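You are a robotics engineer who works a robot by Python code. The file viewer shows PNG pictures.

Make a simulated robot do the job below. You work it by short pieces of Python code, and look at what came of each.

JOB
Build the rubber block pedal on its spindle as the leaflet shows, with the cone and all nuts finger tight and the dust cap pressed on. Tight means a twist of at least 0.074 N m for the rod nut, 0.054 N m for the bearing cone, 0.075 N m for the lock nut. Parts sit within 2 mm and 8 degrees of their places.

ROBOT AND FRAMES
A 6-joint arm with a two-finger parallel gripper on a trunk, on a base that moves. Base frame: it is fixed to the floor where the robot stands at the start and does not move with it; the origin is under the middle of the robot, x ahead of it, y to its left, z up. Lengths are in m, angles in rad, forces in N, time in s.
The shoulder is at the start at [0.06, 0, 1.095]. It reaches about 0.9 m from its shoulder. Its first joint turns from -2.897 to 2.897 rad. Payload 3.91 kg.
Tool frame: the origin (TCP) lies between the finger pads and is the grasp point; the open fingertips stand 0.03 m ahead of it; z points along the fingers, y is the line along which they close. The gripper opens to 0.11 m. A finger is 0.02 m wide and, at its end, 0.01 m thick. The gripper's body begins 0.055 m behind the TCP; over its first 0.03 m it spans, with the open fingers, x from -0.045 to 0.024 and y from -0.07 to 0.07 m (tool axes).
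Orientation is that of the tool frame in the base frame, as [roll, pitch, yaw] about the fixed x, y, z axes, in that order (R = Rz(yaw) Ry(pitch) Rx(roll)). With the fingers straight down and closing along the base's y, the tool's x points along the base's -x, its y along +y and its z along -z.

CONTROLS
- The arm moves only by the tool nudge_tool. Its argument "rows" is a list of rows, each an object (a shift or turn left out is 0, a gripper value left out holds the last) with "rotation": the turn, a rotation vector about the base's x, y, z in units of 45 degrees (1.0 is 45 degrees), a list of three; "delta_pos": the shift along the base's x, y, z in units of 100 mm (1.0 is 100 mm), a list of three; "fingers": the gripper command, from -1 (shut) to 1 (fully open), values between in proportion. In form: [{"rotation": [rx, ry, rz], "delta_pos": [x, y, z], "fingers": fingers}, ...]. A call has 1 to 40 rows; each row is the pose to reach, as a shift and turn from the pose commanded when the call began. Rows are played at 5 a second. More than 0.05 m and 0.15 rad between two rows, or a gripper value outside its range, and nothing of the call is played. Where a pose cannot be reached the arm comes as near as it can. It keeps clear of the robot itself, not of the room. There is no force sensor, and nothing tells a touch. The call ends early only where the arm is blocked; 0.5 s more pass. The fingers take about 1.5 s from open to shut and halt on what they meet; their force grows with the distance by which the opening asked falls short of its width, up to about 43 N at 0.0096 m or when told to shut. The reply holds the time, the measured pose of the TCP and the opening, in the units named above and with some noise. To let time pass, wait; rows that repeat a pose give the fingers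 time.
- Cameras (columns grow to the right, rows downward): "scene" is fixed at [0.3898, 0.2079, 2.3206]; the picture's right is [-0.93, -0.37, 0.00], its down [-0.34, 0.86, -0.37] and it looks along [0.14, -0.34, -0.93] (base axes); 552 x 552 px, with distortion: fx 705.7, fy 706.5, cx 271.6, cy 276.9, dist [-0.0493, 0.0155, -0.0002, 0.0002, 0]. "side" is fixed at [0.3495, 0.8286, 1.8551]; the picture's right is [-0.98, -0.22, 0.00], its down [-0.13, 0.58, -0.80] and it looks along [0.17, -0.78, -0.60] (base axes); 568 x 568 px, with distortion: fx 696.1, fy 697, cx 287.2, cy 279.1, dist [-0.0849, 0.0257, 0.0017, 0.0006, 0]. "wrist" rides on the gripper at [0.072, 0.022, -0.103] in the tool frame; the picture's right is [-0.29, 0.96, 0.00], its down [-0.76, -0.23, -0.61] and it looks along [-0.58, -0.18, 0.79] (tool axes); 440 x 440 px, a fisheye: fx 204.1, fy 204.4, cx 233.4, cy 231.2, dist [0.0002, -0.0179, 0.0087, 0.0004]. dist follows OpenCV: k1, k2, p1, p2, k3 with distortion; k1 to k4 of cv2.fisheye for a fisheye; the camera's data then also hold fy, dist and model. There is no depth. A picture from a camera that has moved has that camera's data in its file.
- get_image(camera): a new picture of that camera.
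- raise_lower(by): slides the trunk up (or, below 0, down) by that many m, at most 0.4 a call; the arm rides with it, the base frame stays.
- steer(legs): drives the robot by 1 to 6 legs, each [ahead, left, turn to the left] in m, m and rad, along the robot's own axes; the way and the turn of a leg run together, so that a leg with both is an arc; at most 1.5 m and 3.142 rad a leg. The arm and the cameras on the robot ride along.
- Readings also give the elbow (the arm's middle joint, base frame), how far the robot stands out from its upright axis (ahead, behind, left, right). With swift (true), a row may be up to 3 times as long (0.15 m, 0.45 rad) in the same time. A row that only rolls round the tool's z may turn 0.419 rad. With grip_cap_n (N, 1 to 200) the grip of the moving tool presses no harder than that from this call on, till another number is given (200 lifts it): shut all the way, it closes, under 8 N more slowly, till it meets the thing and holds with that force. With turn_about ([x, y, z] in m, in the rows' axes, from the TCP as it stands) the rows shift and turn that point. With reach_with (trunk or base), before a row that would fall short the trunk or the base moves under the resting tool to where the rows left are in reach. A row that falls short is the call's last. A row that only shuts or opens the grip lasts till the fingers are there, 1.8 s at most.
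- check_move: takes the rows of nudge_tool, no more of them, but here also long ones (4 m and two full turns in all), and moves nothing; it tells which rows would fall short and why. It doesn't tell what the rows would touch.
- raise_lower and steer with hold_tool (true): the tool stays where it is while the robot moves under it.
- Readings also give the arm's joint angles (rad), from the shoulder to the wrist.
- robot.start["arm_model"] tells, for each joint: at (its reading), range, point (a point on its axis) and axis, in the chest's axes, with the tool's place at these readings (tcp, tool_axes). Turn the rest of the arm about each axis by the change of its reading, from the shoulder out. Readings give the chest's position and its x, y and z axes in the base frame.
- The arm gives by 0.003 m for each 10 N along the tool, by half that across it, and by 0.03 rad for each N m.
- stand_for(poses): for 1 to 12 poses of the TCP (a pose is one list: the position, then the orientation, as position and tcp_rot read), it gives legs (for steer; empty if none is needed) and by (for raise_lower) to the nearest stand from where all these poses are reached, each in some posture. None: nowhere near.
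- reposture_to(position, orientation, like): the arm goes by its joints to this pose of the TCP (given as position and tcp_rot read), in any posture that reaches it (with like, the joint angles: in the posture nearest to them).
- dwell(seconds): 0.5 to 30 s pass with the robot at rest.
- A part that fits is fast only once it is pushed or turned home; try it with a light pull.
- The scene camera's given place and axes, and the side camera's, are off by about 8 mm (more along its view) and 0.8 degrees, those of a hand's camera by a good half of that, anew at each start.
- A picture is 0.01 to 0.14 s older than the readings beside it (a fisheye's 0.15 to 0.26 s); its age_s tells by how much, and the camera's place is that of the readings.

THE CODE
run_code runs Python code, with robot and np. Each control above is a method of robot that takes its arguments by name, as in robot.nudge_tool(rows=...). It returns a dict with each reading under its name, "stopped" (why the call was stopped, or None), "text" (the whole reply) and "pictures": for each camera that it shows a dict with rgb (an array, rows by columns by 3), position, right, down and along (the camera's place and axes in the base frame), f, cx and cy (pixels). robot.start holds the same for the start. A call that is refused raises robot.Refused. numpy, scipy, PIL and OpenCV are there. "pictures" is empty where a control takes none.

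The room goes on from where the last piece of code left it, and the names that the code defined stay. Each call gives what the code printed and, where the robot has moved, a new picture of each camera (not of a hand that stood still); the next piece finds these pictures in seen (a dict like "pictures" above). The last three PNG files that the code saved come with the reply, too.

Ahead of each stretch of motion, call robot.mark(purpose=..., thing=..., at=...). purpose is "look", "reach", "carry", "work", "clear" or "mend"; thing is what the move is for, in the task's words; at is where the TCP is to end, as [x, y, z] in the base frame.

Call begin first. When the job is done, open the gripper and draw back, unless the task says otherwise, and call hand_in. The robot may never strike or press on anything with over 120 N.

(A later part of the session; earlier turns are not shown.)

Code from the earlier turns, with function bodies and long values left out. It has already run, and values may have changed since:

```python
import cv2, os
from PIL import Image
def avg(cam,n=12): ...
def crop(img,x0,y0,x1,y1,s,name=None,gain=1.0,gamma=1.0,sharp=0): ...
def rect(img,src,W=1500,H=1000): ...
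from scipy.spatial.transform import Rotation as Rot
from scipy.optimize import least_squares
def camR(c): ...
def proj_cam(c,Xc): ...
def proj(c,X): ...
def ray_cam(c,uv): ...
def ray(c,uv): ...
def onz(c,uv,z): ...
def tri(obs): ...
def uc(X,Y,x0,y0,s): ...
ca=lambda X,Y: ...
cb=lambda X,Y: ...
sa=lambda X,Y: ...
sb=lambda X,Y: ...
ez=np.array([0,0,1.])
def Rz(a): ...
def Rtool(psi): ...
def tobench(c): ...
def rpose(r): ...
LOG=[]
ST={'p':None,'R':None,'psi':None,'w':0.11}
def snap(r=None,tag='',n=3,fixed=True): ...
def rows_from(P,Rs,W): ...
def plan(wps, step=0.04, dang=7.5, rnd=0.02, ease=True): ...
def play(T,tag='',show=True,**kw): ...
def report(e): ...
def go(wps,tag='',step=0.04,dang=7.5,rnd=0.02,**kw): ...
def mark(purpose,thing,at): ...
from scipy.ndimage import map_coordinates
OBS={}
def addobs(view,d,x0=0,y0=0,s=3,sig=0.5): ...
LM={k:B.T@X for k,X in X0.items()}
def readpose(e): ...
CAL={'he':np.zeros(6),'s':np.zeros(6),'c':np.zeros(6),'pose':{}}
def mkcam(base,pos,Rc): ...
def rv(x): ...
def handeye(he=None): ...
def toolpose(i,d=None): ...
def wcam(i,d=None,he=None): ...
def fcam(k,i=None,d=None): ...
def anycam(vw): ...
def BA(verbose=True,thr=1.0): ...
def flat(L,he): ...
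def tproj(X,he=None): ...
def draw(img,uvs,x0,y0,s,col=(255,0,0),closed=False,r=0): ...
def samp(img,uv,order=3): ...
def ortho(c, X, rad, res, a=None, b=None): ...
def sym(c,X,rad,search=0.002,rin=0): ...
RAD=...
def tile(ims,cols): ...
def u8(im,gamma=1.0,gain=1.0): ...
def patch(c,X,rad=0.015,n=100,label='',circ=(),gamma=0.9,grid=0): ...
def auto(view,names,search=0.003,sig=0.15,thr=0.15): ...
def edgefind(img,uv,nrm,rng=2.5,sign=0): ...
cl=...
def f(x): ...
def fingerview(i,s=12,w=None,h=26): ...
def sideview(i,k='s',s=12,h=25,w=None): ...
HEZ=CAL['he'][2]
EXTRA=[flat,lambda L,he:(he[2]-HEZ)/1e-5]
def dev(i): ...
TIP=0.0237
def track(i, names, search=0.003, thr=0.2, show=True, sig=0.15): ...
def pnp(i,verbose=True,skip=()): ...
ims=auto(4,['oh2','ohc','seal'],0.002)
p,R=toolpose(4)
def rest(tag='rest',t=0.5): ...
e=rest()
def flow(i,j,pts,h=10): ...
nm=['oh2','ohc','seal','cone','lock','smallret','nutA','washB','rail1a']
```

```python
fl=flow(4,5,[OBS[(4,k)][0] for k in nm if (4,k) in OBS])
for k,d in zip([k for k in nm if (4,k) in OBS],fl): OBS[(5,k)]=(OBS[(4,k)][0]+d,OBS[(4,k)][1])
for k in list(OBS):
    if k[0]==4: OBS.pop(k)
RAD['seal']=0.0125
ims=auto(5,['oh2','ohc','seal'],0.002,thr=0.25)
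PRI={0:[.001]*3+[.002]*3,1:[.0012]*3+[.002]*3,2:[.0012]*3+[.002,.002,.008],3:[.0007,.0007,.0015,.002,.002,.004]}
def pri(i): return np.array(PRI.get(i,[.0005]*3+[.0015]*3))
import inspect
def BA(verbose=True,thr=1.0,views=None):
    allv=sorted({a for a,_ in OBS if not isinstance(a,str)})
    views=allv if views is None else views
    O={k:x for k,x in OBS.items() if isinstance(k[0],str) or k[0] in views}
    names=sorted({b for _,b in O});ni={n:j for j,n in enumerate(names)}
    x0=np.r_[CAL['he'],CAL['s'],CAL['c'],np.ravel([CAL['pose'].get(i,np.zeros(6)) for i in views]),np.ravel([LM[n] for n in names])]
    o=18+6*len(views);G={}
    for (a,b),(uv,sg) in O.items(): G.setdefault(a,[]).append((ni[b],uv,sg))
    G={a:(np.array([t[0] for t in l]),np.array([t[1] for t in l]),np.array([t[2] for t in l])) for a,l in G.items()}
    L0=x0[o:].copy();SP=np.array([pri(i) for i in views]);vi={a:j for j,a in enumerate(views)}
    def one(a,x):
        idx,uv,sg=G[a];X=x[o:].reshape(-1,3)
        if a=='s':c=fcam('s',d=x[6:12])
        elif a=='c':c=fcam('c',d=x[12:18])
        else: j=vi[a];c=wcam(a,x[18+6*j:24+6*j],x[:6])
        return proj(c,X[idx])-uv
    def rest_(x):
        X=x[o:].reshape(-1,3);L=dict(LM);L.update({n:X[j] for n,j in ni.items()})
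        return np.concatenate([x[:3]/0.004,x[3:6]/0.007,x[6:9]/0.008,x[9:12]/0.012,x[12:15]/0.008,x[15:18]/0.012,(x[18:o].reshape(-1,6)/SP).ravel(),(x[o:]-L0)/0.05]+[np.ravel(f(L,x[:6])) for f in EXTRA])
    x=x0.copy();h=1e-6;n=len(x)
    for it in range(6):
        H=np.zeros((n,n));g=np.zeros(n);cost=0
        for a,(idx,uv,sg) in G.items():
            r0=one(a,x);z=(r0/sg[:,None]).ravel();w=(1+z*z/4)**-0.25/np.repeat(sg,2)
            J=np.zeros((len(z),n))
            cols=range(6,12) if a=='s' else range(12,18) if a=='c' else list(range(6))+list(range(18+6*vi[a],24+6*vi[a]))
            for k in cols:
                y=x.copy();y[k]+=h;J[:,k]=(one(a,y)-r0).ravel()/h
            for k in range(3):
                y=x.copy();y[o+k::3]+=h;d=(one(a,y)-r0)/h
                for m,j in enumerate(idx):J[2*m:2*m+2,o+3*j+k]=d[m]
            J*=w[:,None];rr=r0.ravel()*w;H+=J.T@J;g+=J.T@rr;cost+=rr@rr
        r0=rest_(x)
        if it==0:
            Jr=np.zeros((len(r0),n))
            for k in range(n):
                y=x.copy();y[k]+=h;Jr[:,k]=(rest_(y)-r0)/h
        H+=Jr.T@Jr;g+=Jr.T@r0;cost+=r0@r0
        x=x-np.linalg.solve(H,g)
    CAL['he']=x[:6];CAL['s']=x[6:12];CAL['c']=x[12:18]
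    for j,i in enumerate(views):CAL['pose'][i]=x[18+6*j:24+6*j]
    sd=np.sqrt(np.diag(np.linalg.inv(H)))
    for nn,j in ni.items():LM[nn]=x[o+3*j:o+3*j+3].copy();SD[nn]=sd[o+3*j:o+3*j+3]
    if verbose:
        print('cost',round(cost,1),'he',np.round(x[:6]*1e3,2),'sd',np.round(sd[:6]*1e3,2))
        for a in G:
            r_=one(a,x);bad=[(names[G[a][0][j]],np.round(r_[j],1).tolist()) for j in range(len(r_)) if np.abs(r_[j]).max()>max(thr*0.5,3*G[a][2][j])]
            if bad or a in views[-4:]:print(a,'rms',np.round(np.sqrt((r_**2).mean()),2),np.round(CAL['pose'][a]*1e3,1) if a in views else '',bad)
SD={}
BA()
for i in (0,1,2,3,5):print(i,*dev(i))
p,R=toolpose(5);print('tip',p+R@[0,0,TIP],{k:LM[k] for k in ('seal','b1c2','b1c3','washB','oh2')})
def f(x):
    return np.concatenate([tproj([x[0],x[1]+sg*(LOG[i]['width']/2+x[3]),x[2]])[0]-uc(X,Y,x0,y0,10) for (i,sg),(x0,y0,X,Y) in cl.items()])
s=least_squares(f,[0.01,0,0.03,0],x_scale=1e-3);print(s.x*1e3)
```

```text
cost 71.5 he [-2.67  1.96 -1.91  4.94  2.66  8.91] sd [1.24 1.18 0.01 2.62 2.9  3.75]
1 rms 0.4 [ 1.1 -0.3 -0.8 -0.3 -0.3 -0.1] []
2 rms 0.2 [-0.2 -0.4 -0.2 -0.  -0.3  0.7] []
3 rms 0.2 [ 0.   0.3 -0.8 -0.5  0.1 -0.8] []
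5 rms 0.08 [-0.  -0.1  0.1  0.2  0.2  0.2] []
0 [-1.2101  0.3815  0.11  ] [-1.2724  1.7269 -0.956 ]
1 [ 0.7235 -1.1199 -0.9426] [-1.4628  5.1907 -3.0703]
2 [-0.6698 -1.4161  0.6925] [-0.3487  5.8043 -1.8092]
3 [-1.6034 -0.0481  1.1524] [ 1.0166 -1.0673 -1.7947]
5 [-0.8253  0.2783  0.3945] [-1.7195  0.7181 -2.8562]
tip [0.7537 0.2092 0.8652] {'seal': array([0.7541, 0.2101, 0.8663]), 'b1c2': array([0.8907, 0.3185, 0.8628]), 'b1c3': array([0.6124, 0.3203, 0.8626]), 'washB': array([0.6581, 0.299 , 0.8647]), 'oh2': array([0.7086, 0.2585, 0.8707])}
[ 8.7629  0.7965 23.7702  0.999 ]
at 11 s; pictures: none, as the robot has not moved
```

```python
def go(wps,tag='',step=0.04,dang=7.5,rnd=0.02,hold=2,**kw):
    T=plan(wps,step,dang,rnd)
    if hold:T=np.vstack([T]+[T[-1:]]*hold)
    return play(T,tag,**kw)
def pmatch(ci,cj,X,rad=0.009,search=0.003):
    res=0.0002
    A=ortho(ci,X,rad,res).astype(np.float32);Bm=ortho(cj,X,rad+search,res).astype(np.float32)
    m=cv2.matchTemplate(Bm,A,cv2.TM_CCOEFF_NORMED);y,x=np.unravel_index(m.argmax(),m.shape);n=m.shape[0]//2
    if min(x,y)==0 or max(x,y)==m.shape[0]-1:return np.array(X),0
    q=m[y-1:y+2,x-1:x+2].astype(float)
    g=np.array([q[1,2]-q[1,0],q[2,1]-q[0,1]])/2;Hh=np.array([[q[1,2]+q[1,0]-2*q[1,1],(q[2,2]+q[0,0]-q[0,2]-q[2,0])/4],[0,q[2,1]+q[0,1]-2*q[1,1]]]);Hh[1,0]=Hh[0,1]
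    d=np.array([x-n,y-n])-np.clip(np.linalg.solve(Hh,g),-1,1)
    return np.array(X)+[-d[1]*res,-d[0]*res,0],m[y,x]
def match(i,j,names=None,thr=0.95,sig=0.15,search=0.003,verbose=True,rad=0.009):
    i%=len(LOG);j%=len(LOG)
    names=[k for a,k in OBS if a==i] if names is None else names
    for it,sr in enumerate((search,0.001)):
        ci,cj=wcam(i),wcam(j);sc={}
        for k in names:
            uv=proj(cj,LM[k])[0]
            if np.hypot(uv[0]-233,uv[1]-231)>218 or uv[0]>434:continue
            X,f=pmatch(ci,cj,LM[k],rad,sr);sc[k]=round(float(f),2)
            if f>thr:
                off=OBS[(i,k)][0]-proj(ci,LM[k])[0] if (i,k) in OBS else 0
                OBS[(j,k)]=(proj(cj,X)[0]+off,max(sig,OBS[(i,k)][1] if (i,k) in OBS else sig))
            else: OBS.pop((j,k),None)
        pnp(j,verbose and it==1)
    if verbose:print('    low',{k:x for k,x in sc.items() if x<=thr})
e=go([([0.7549,0.2097,0.8855],None,None)],'seal touch',step=0.02)
match(5,6)
print(toolpose(6)[0]-toolpose(5)[0])
```

```text
6 seal touch t 11.7 cmd [0.7549 0.2097 0.8855] -90.0 read-cmd mm [-0.77  0.83  2.7 ] mrad [-0.  -0.6 -3.8] w 0.0316 j [-0.483, 0.963, 0.0, 1.283, 0.0, 0.895, 2.049] chest z 1.096
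    cam in cmd tool [  72.93   21.72 -104.7 ]  in read tool [  72.18   22.28 -101.99] rot [  449.    608.6 -1791.2] [  449.5   607.9 -1787.4]
pnp 6 d [-0.5 -0.8  0.   0.3  0.4 -0.4] res {'oh2': [0.0, 0.1], 'ohc': [-0.0, 0.1], 'cone': [-0.0, 0.0], 'lock': [0.0, 0.2], 'smallret': [-0.1, 0.2], 'nutA': [-0.0, -0.1], 'washB': [0.0, -0.1], 'rail1a': [0.0, 0.0], 'seal': [0.0, -0.1]}
    true-cmd [-1.04 -0.22  2.38] [-1.01  0.97 -2.8 ] tip at [0.7538 0.2095 0.8642]
    low {}
[ 0.0002  0.0002 -0.001 ]
at 12 s; pictures: scene, wrist, side
```

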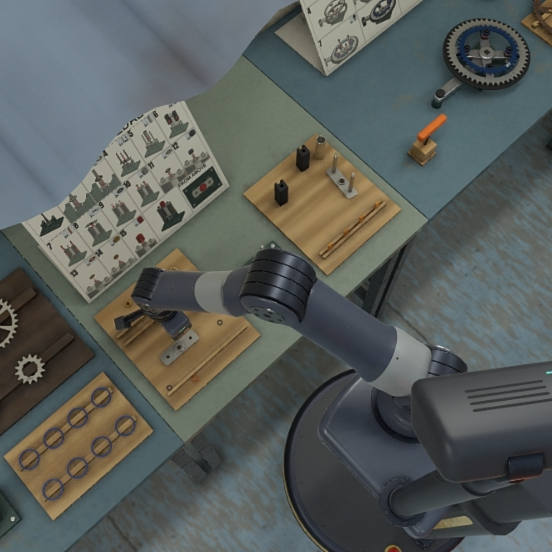

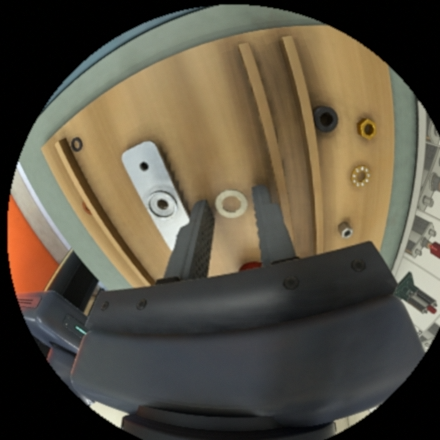

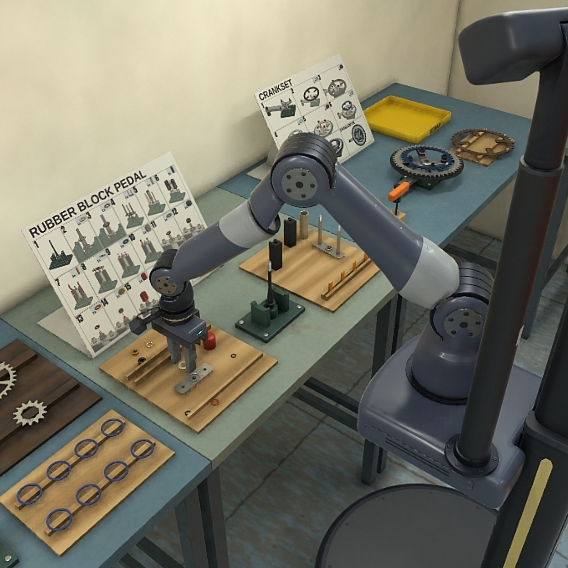

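```python
TIP=0.0252
def grip(w,tag='grip',cap=None,pre=None,hold=1):
    q=np.r_[ST['p'],ST['psi'],ST['w']];T=[]
    if pre is not None: q[:3]=pre;T.append(q.copy())
    q[4]=w;T+=[q.copy()]*(1+hold)
    kw={} if cap is None else {'grip_cap_n':cap}
    return play(np.array(T),tag,**kw)
e=grip(0.0,'seal grip',cap=12,pre=[0.7549,0.2097,0.8877])
match(6,7,['oh2','ohc','cone','lock','smallret','nutA','washB','rail1a'])
crop(e['w']['rgb'],180,150,290,260,9,'a.png',gamma=0.9)
```

```text
7 seal grip t 13.0 cmd [0.7549 0.2097 0.8877] -90.0 read-cmd mm [-0.9   0.88  0.7 ] mrad [-4.   3.6 -3.8] w 0.0218 j [-0.485, 0.963, 0.0, 1.281, -0.002, 0.901, 2.051] chest z 1.0959
    cam in cmd tool [  73.48   21.02 -103.2 ]  in read tool [  72.27   21.28 -102.87] rot [  449.8   611.2 -1789.8] [  449.5   604.  -1788.1]
pnp 7 d [-0.1 -0.9 -0.3  0.   0.3 -0.6] res {'oh2': [0.1, 0.1], 'ohc': [-0.0, -0.0], 'cone': [-0.0, 0.0], 'lock': [-0.0, 0.1], 'smallret': [-0.2, 0.1], 'nutA': [-0.1, -0.1], 'washB': [-0.0, -0.1], 'rail1a': [0.1, -0.1]}
    true-cmd [-1.23 -0.2   0.39] [-4.21  3.75 -2.71] tip at [0.7536 0.2094 0.8629]
    low {}
at 13 s; pictures: scene, wrist, side, a.png
```

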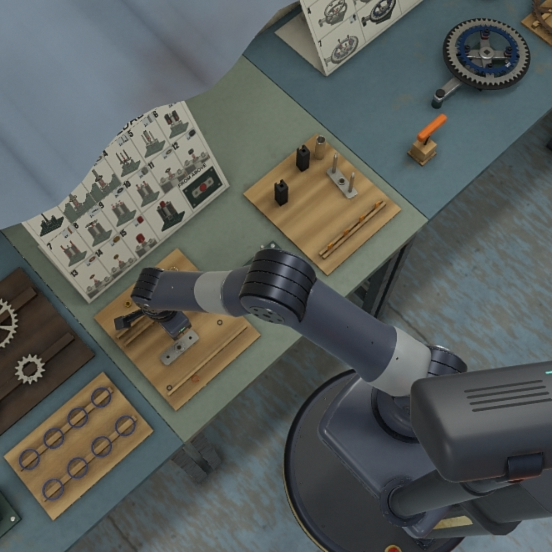

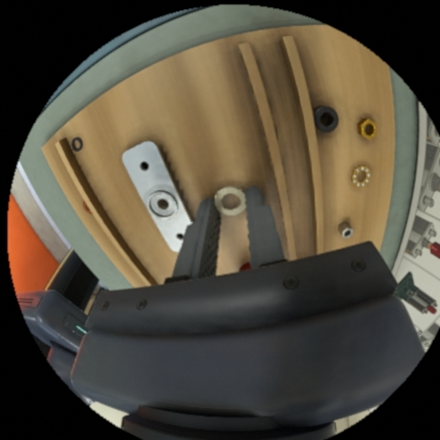

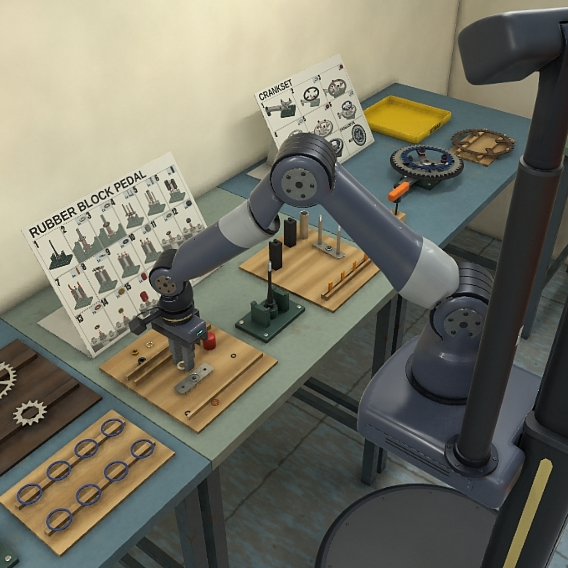

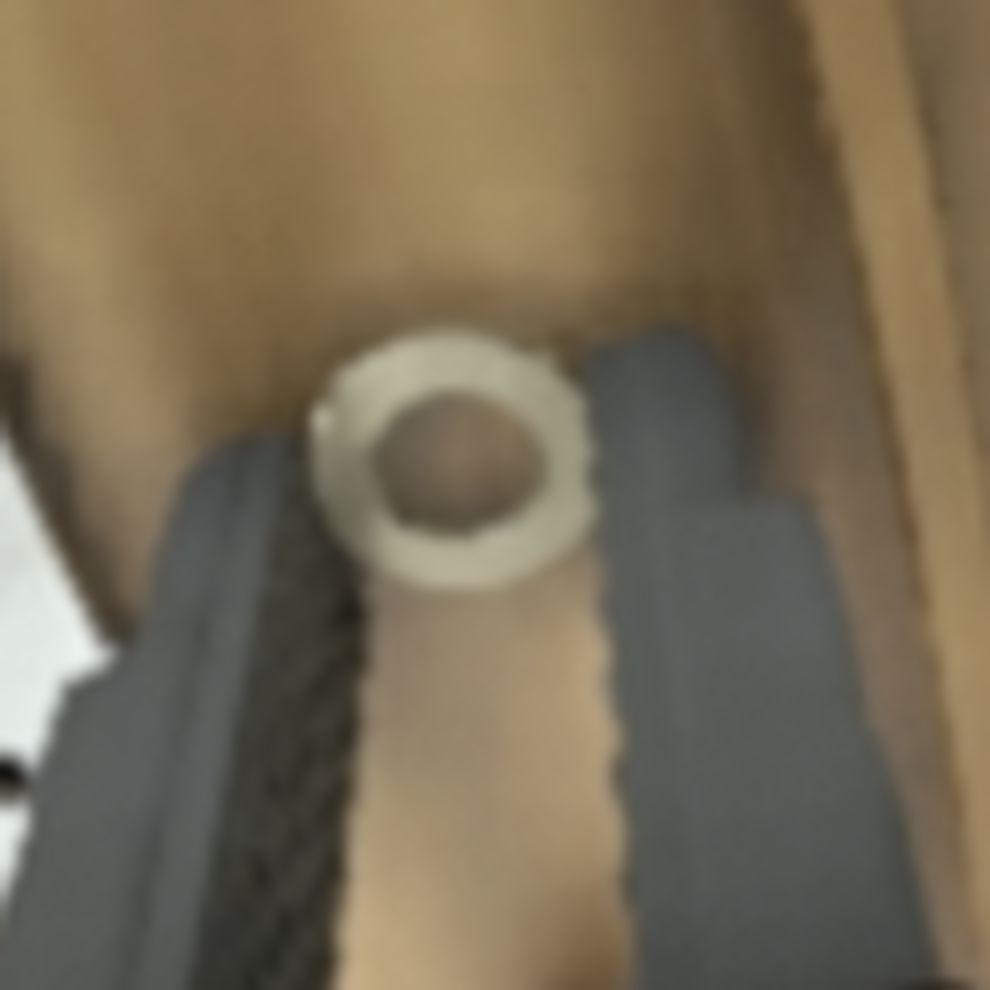

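```python
print(LM['sptop'],SD['sptop'])
mark('carry','seal',[0.7094,-0.019,0.965])
e=go([([0.7549,0.2097,0.93],None,None),([0.725,0.07,1.06],None,None),([0.7105,-0.0195,1.058],None,None)],'seal over spindle',rnd=0.04)
crop(e['w']['rgb'],130,60,350,280,6,'a.png',gamma=0.7)
```

```text
[ 0.7092 -0.0191  1.0111] [0.0015 0.0014 0.0017]
8 seal over spindle t 15.7 cmd [ 0.7105 -0.0195  1.058 ] -90.0 read-cmd mm [-1.12 -1.45  0.6 ] mrad [ 0.   1.6 -3.8] w 0.0218 j [-0.031, 0.45, 0.0, 1.562, 0.0, 1.129, 1.595] chest z 1.0959
    cam in cmd tool [  71.03   20.3  -103.5 ]  in read tool [  72.56   20.99 -102.93] rot [  448.6   608.5 -1792.2] [  450.5   606.  -1789.2]
at 16 s; pictures: scene, wrist, side, a.png
```

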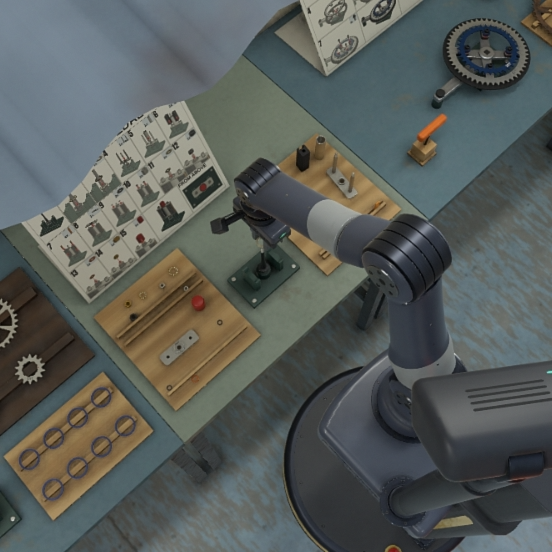

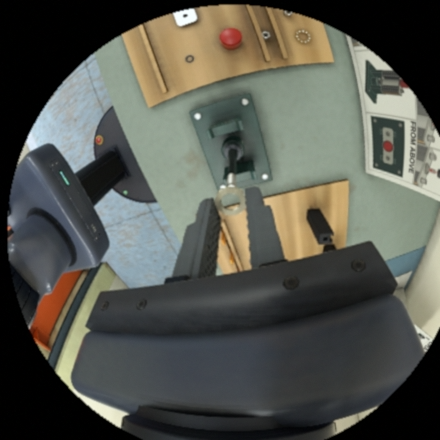

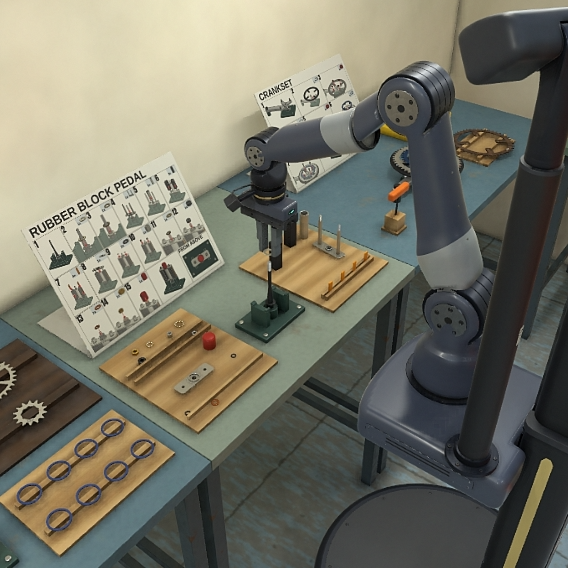

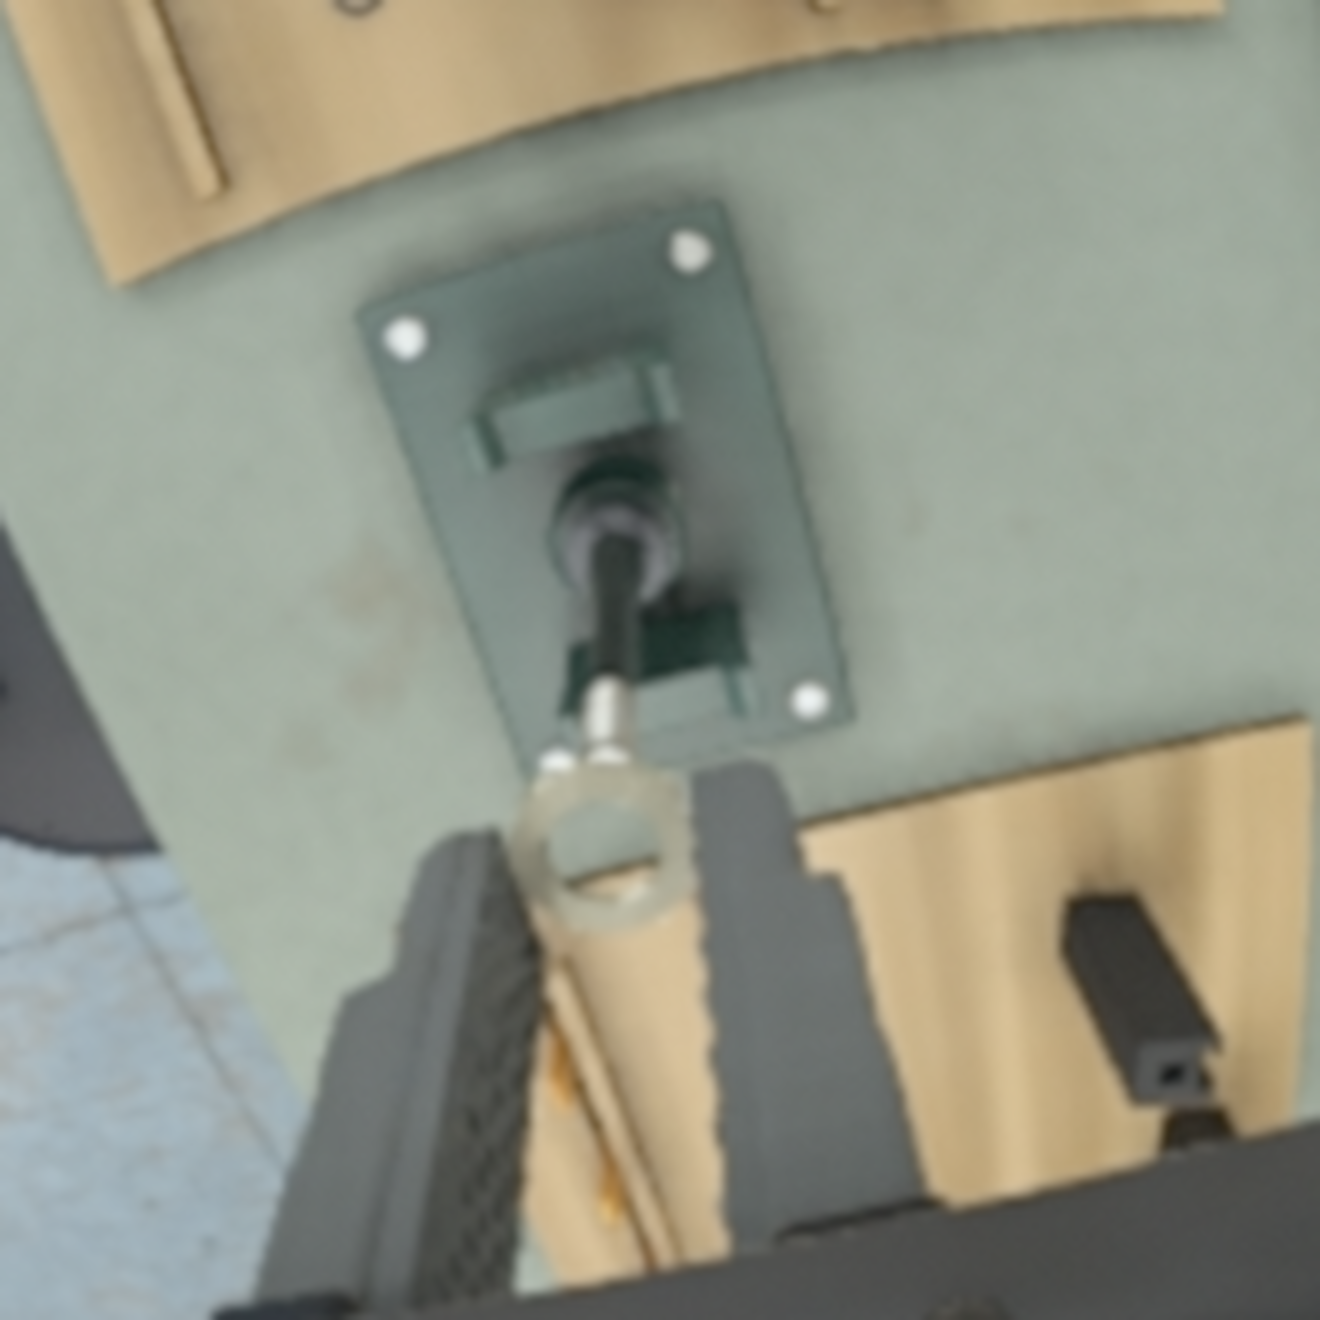

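```python
LM['scr4']=LM['scr1']+LM['scr3']-LM['scr2']
addobs(8,dict(scr1=(690,251),scr2=(405,338),scr4=(810,701),b1c4=(113,290),b1c1=(1224,12),blk1=(1172,1074),b2c1=(1309,720)),130,60,6,0.4)
OBS[('c','scr4')]=(cb(370,845),0.3)
pnp(8)
ims=auto(8,['scr1','scr2','scr4','washA','oh1'],0.002,thr=0.1)+auto('c',['scr4'],0.002,0.2)
def rectc(L,he):
    a=L['scr1']-L['scr2'];b=L['scr4']-L['scr1']
    return np.r_[(L['scr1']+L['scr3']-L['scr2']-L['scr4'])/0.0001,a@b/np.linalg.norm(b)/0.0001]
EXTRA=[flat,lambda L,he:(he[2]-HEZ)/1e-5,rectc]
BA()
ctr=np.mean([LM[k] for k in('scr1','scr2','scr3','scr4')],0);print('centre',ctr,'sptop',LM['sptop'],[LM[k] for k in('scr1','scr2','scr3','scr4')])
print(dev(8))
def tcam(i):
    t,Rc=handeye(); 
    # camera in a frame fixed to the tool but with z up: X=(x,-y,-z)
    F=np.diag([1.,-1,-1]); return mkcam(LOG[i]['w'],F@t,Rc@F)
def circ(X,r,n=48): 
    a=np.linspace(0,2*np.pi,n,endpoint=False);return np.array(X)+np.stack([r*np.cos(a),r*np.sin(a),0*a],1)
def held(i,zt,rad,x=0,search=0.004):
    X,f=sym(tcam(i),[x,0,-zt],rad,search);return np.array([X[0],-X[1],zt]),f
hs=held(7,TIP-0.0030,0.011,0.002);print(hs,held(8,TIP-0.003,0.011,0.002))
c=wcam(8);x0,y0,s=190,100,10
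im=crop(c['rgb'],x0,y0,x0+85,y0+125,s,gamma=0.6)
draw(im,proj(c,[[ctr[0],ctr[1],z] for z in np.linspace(0.88,1.011,20)]),x0,y0,s)
draw(im,proj(c,circ([ctr[0],ctr[1],1.011],0.004)),x0,y0,s,closed=True)
draw(im,tproj(circ(hs[0],0.0068)),x0,y0,s,(0,0,255),closed=True)
draw(im,tproj(circ(hs[0],0.0115)),x0,y0,s,(0,0,255),closed=True)
Image.fromarray(im).save('a.png')
def elev(c,X,rad,res,gamma=0.6):
    d=np.array(X)-c['position'];d[2]=0;d/=np.linalg.norm(d)
    return u8(ortho(c,X,rad,res,a=np.cross(d,ez),b=-ez),gamma)
def elevgrid(c,X,rad,res,gamma=0.6,g=0.01):
    im=elev(c,X,rad,res,gamma);h,w=im.shape[:2]
    for z in np.arange(np.ceil((X[2]-rad[1])/g)*g,X[2]+rad[1],g):
        y=int(round(h//2-(z-X[2])/res));cv2.line(im,(0,y),(14,y),(255,0,0),1);cv2.putText(im,f'{z:.3f}',(16,y+4),0,0.38,(255,0,0),1,cv2.LINE_AA)
    for y in range(0,h,24):cv2.line(im,(w//2,y),(w//2,y+5),(255,0,0),1)
    return im
Image.fromarray(np.hstack([elevgrid(cc,[ctr[0],ctr[1],0.955],(0.025,0.085),0.00016) for cc in (fcam('s'),fcam('c'),wcam(0),wcam(8))])).save('b.png')
```

```text
pnp 8 d [ 0.1  0.4 -0.2  1.3 -0.8 -0.8] res {'scr1': [-0.2, 0.2], 'scr2': [-0.3, 0.1], 'scr4': [0.0, -0.2], 'b1c4': [0.3, -0.6], 'b1c1': [0.2, -0.1], 'blk1': [0.0, -0.2], 'b2c1': [-0.0, 0.2]}
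    true-cmd [-1.35 -1.08  0.55] [ 0.13  0.79 -3.69] tip at [ 0.7091 -0.0206  1.0333]
cost 87.5 he [-3.45  1.81 -1.91  2.18  3.22  8.86] sd [1.06 0.96 0.01 2.03 2.4  2.06]
1 rms 0.42 [ 1.  -0.4 -0.5 -0.5 -0.6  0.2] [('nutA', [-0.1, 1.6])]
5 rms 0.07 [0.2 0.3 0.  0.1 0.  0.4] []
6 rms 0.05 [-0.3 -0.4  0.   0.   0.2 -0.1] []
7 rms 0.05 [ 0.  -0.5 -0.4 -0.1  0.1 -0.2] []
8 rms 0.17 [ 0.1  0.3  0.2  0.9 -0.3 -0.2] []
centre [ 0.7087 -0.0188  0.87  ] sptop [ 0.7091 -0.0194  1.011 ] [array([0.7432, 0.0398, 0.87  ]), array([0.6751, 0.0402, 0.8701]), array([ 0.6742, -0.0774,  0.87  ]), array([ 0.7422, -0.0779,  0.87  ])]
(array([-1.4352, -1.15  ,  0.9054]), array([-0.1931,  1.2793, -3.0369]))
(array([0.0023, 0.0002, 0.0222]), np.float64(0.19300419092178345)) (array([-0.    ,  0.0015,  0.0222]), np.float64(0.45292824506759644))
at 16 s; pictures: a.png, b.png
```

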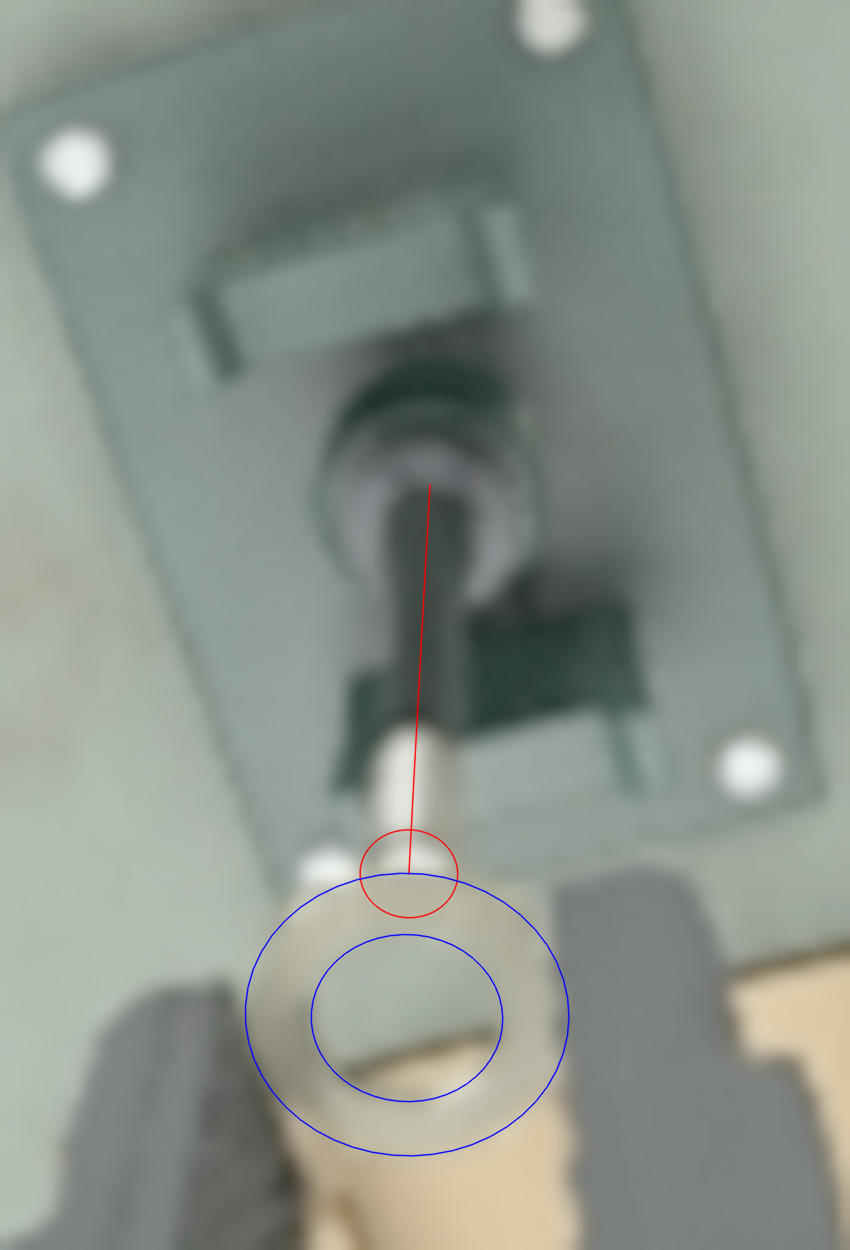

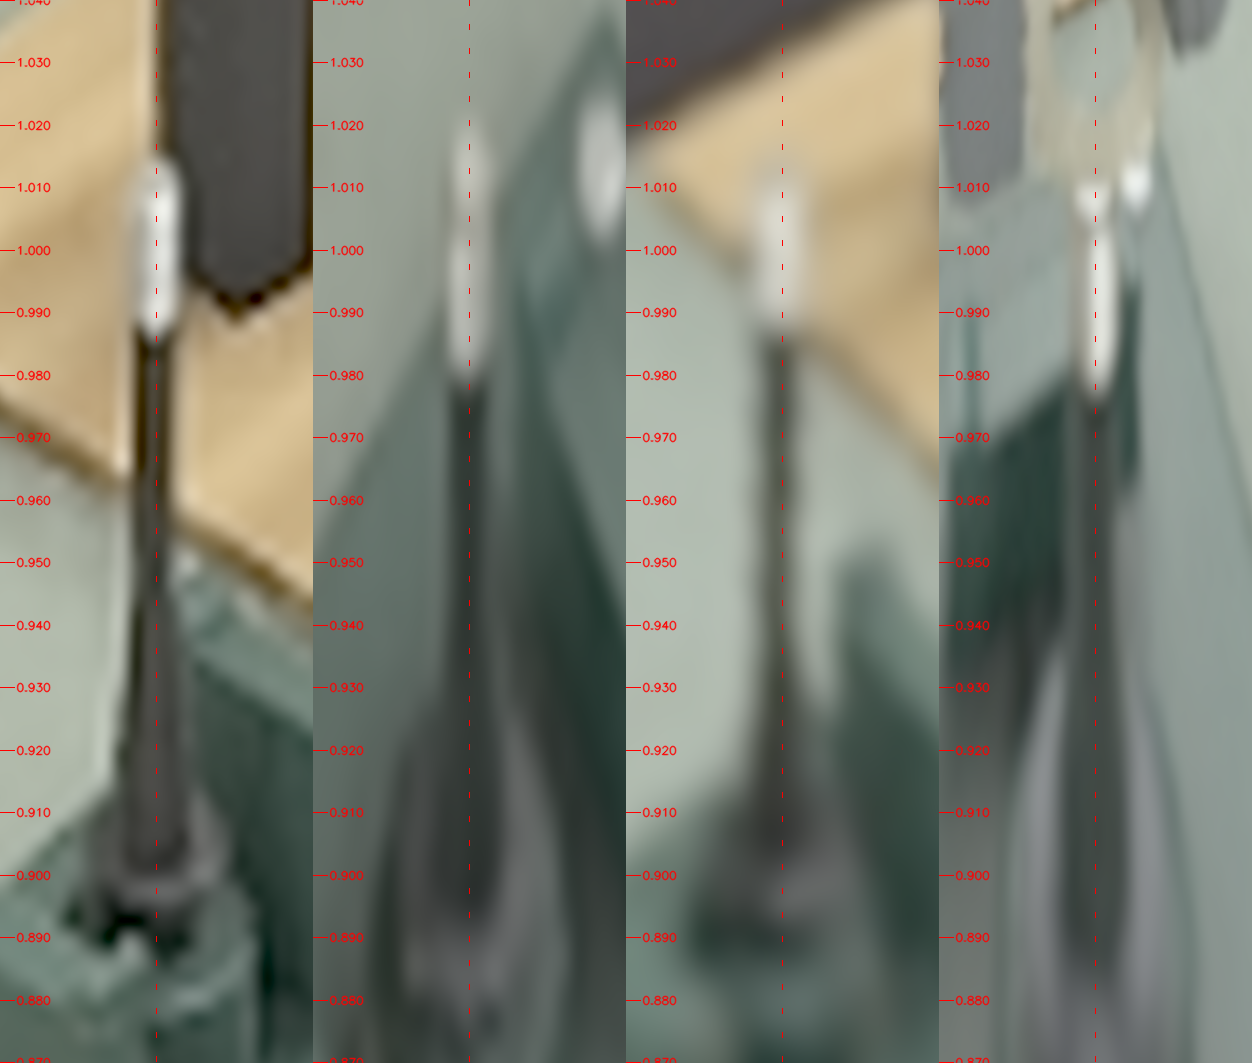

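```python
AX=ctr[:2].copy()
e=go([([0.7099,-0.0202,1.035],None,None),([0.7099,-0.0202,0.9635],None,None)],'seal on spindle',step=0.02,rnd=0.005)
ims=track(9,['scr1','scr2','scr4','scr3'],thr=0.1)
crop(e['w']['rgb'],130,60,350,280,6,'a.png',gamma=0.7)
Image.fromarray(sideview(9,s=10,h=45)).save('b.png')
```

```text
9 seal on spindle t 17.6 cmd [ 0.7099 -0.0202  0.9635] -90.0 read-cmd mm [-1.89 -2.05  1.7 ] mrad [ 0.   1.6 -3.8] w 0.0218 j [-0.026, 0.611, 0.0, 1.66, 0.0, 0.871, 1.592] chest z 1.0959
    cam in cmd tool [  69.52   21.83 -104.2 ]  in read tool [  71.66   23.29 -102.54] rot [  448.6   610.1 -1790.6] [  450.6   607.5 -1787.6]
pnp 9 d [-0.2  0.2 -0.4  0.7  0.5 -0.5] res {'scr1': [0.0, 0.2], 'scr2': [-0.1, -0.1], 'scr4': [0.0, -0.1]}
    true-cmd [-1.31 -2.4   1.22] [-0.86  2.79 -2.84] tip at [ 0.7085 -0.0226  0.9395]
at 18 s; pictures: scene, wrist, side, a.png, b.png
```

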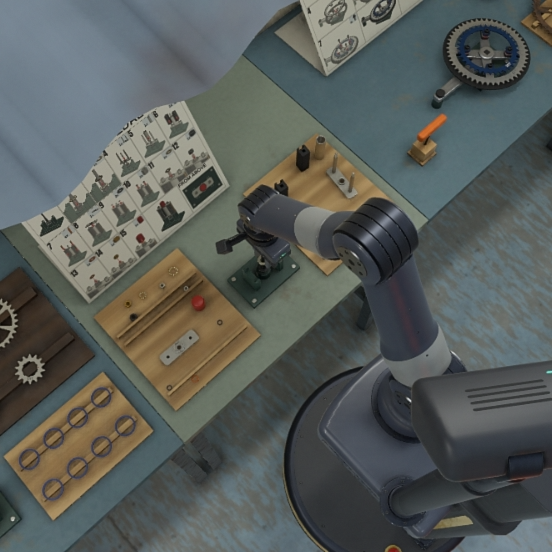

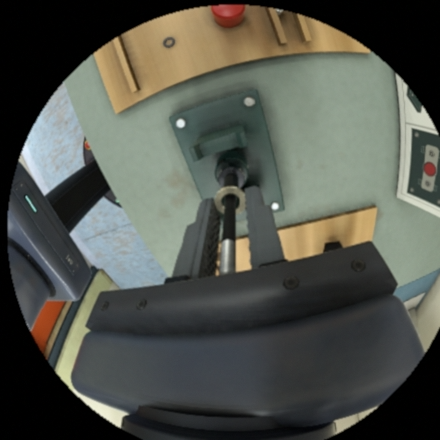

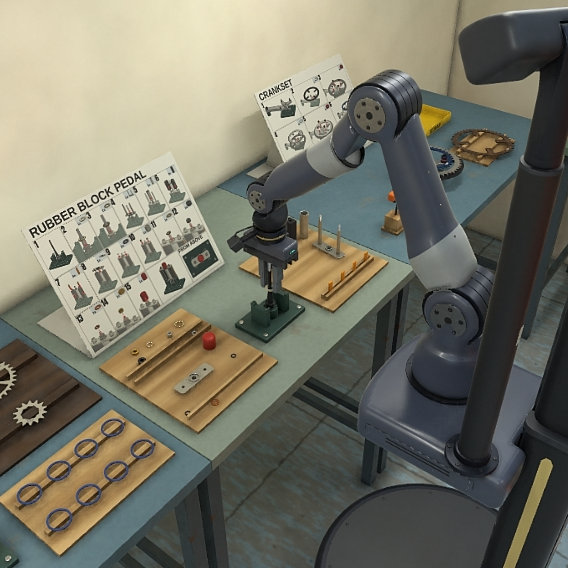

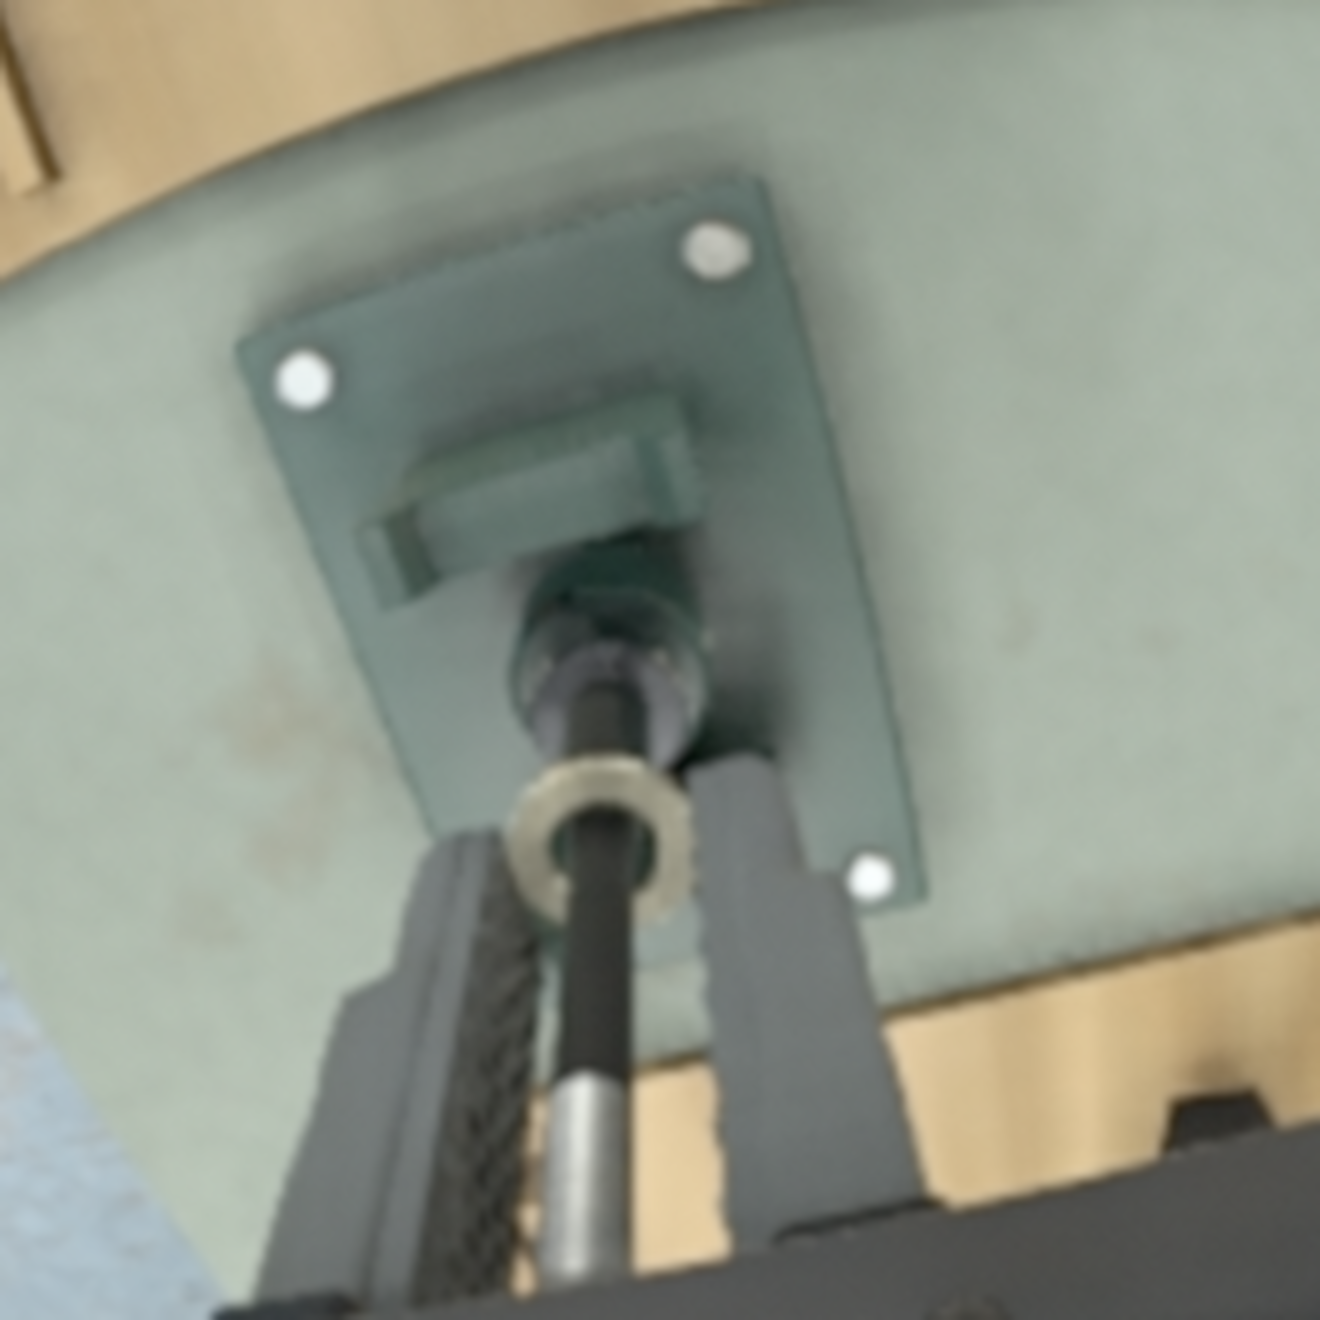

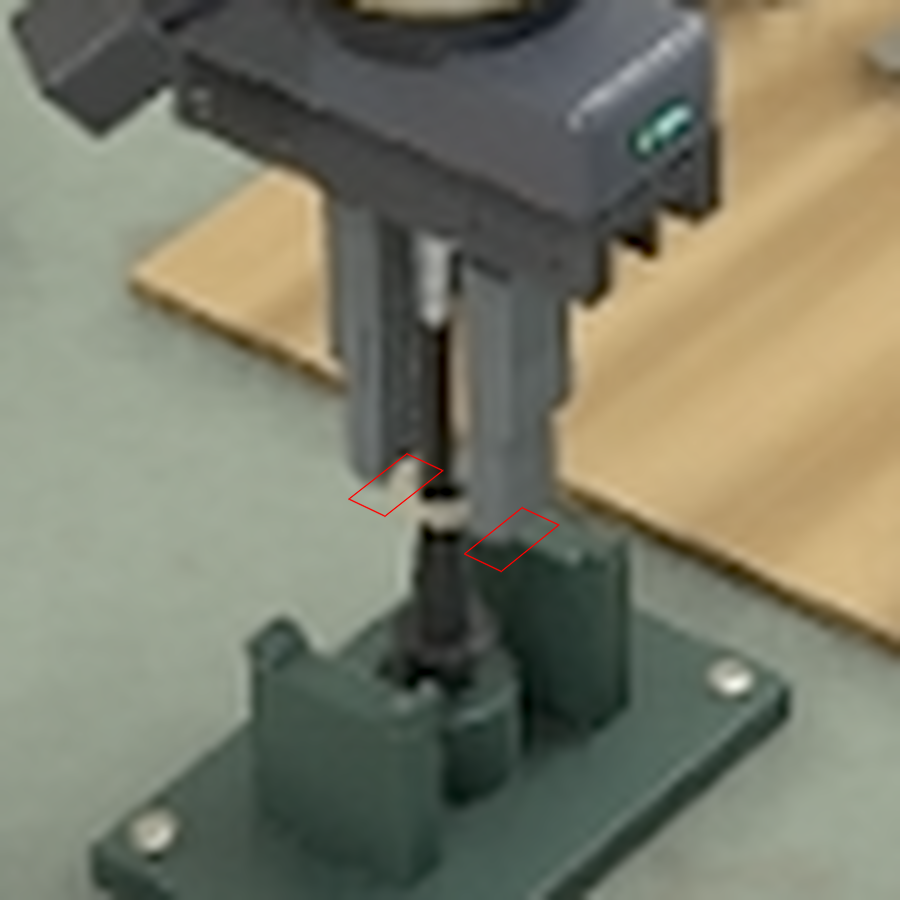

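```python
mark('clear','seal',[0.7099,-0.019,1.055])
e=grip(0.031,'seal release',hold=1)
crop(e['w']['rgb'],180,120,290,230,10,'a.png',gamma=0.7)
```

```text
10 seal release t 18.4 cmd [ 0.7099 -0.0202  0.9635] -90.0 read-cmd mm [-1.81 -2.46  1.2 ] mrad [-2.   1.6 -3.8] w 0.0306 j [-0.026, 0.613, 0.0, 1.66, -0.002, 0.871, 1.592] chest z 1.0959
    cam in cmd tool [  69.36   21.03 -103.6 ]  in read tool [  71.7    22.4  -102.58] rot [  449.3   610.8 -1792.2] [  449.4   606.8 -1789.5]
at 18 s; pictures: scene, wrist, side, a.png
```

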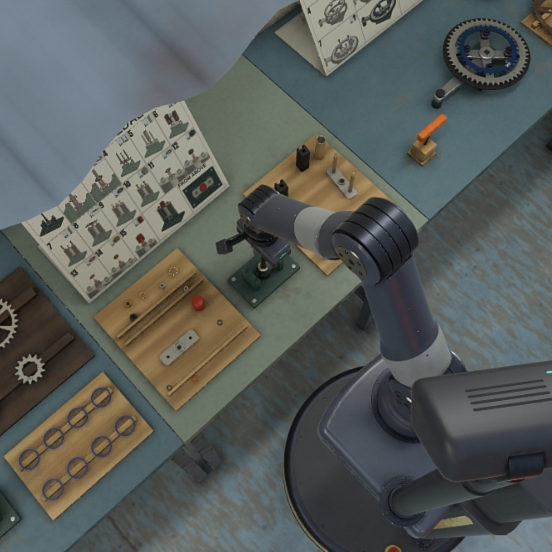

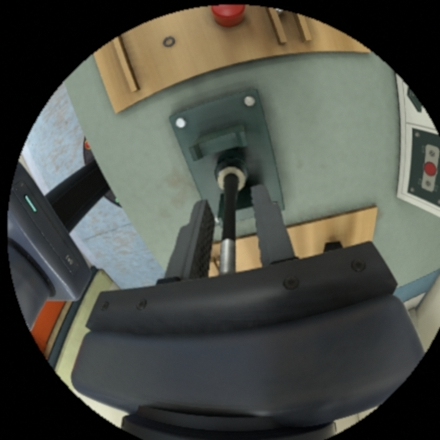

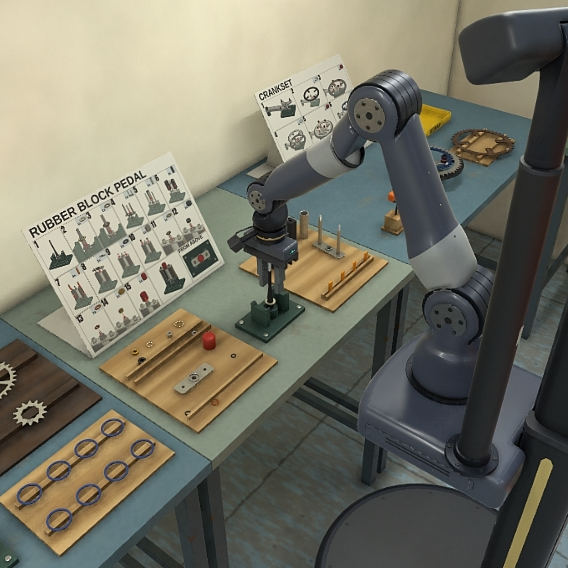

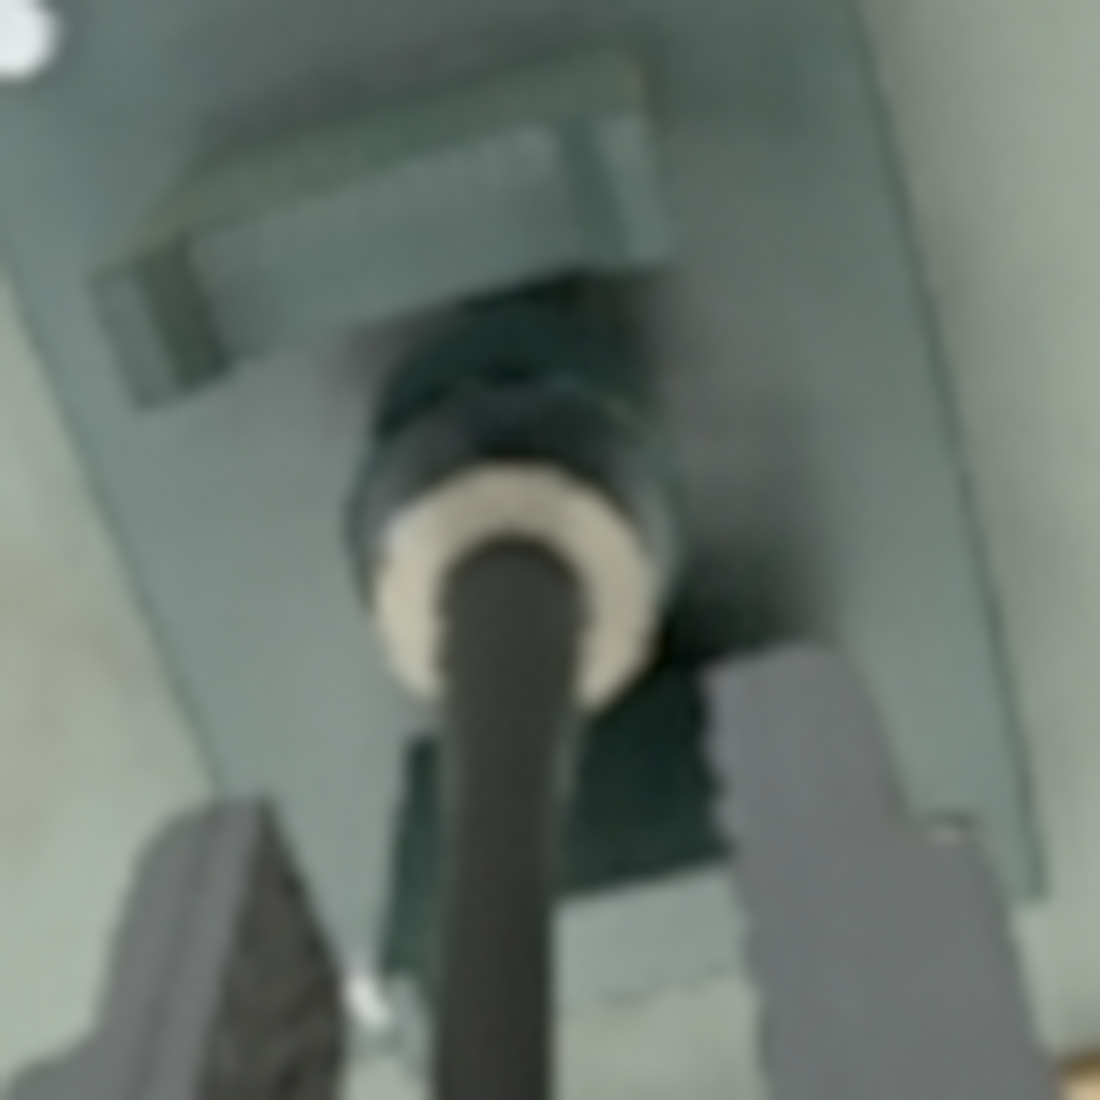

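```python
bl,_=tri([(fcam('s'),uc(415,1090,10,140,5)),(fcam('c'),uc(395,1070,10,90,5))]);br,_=tri([(fcam('s'),uc(1075,615,10,140,5)),(fcam('c'),uc(1098,480,10,90,5))])
print(bl,br)
def onplane(c,uv,X,n):
    d=ray(c,uv)[0];return c['position']+d*((X-c['position'])@n)/(d@n)
ax=(bl-br)/np.linalg.norm(bl-br)
tl=onplane(fcam('s'),uc(55,450,10,140,5),bl,ax);tr=onplane(fcam('s'),uc(805,55,10,140,5),br,ax);print(tl,tr)
print(LM['bigret'])
```

```text
[0.922  0.3074 0.8623] [ 0.9252 -0.1121  0.8612]
[1.071  0.3079 1.1215] [ 1.0732 -0.1117  1.1204]
[0.8515 0.1224 0.8648]
at 18 s; pictures: none, as the robot has not moved
```

```python
mark('reach','inner ball retainer',[0.8515,0.1224,0.888])
e=go([([0.7099,-0.0202,1.075],None,None),([0.845,0.11,1.0],None,0.032),([0.8527,0.1226,0.955],None,0.032),([0.8527,0.1226,0.913],None,None)],'bigret hover',rnd=0.025)
crop(e['w']['rgb'],0,0,440,440,3,'a.png',gamma=0.9)
```

```text
11 bigret hover t 21.3 cmd [0.8527 0.1226 0.913 ] -90.0 read-cmd mm [ 0.09 -0.3  -0.6 ] mrad [-2.   1.6 -3.8] w 0.0306 j [-0.272, 1.056, 0.0, 0.998, 0.0, 1.089, 1.838] chest z 1.0959
    cam in cmd tool [ 70.33  22.05 -99.9 ]  in read tool [  70.51   21.53 -100.68] rot [  449.2   610.7 -1791.7] [  449.3   606.7 -1789. ]
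at 21 s; pictures: scene, wrist, side, a.png
```

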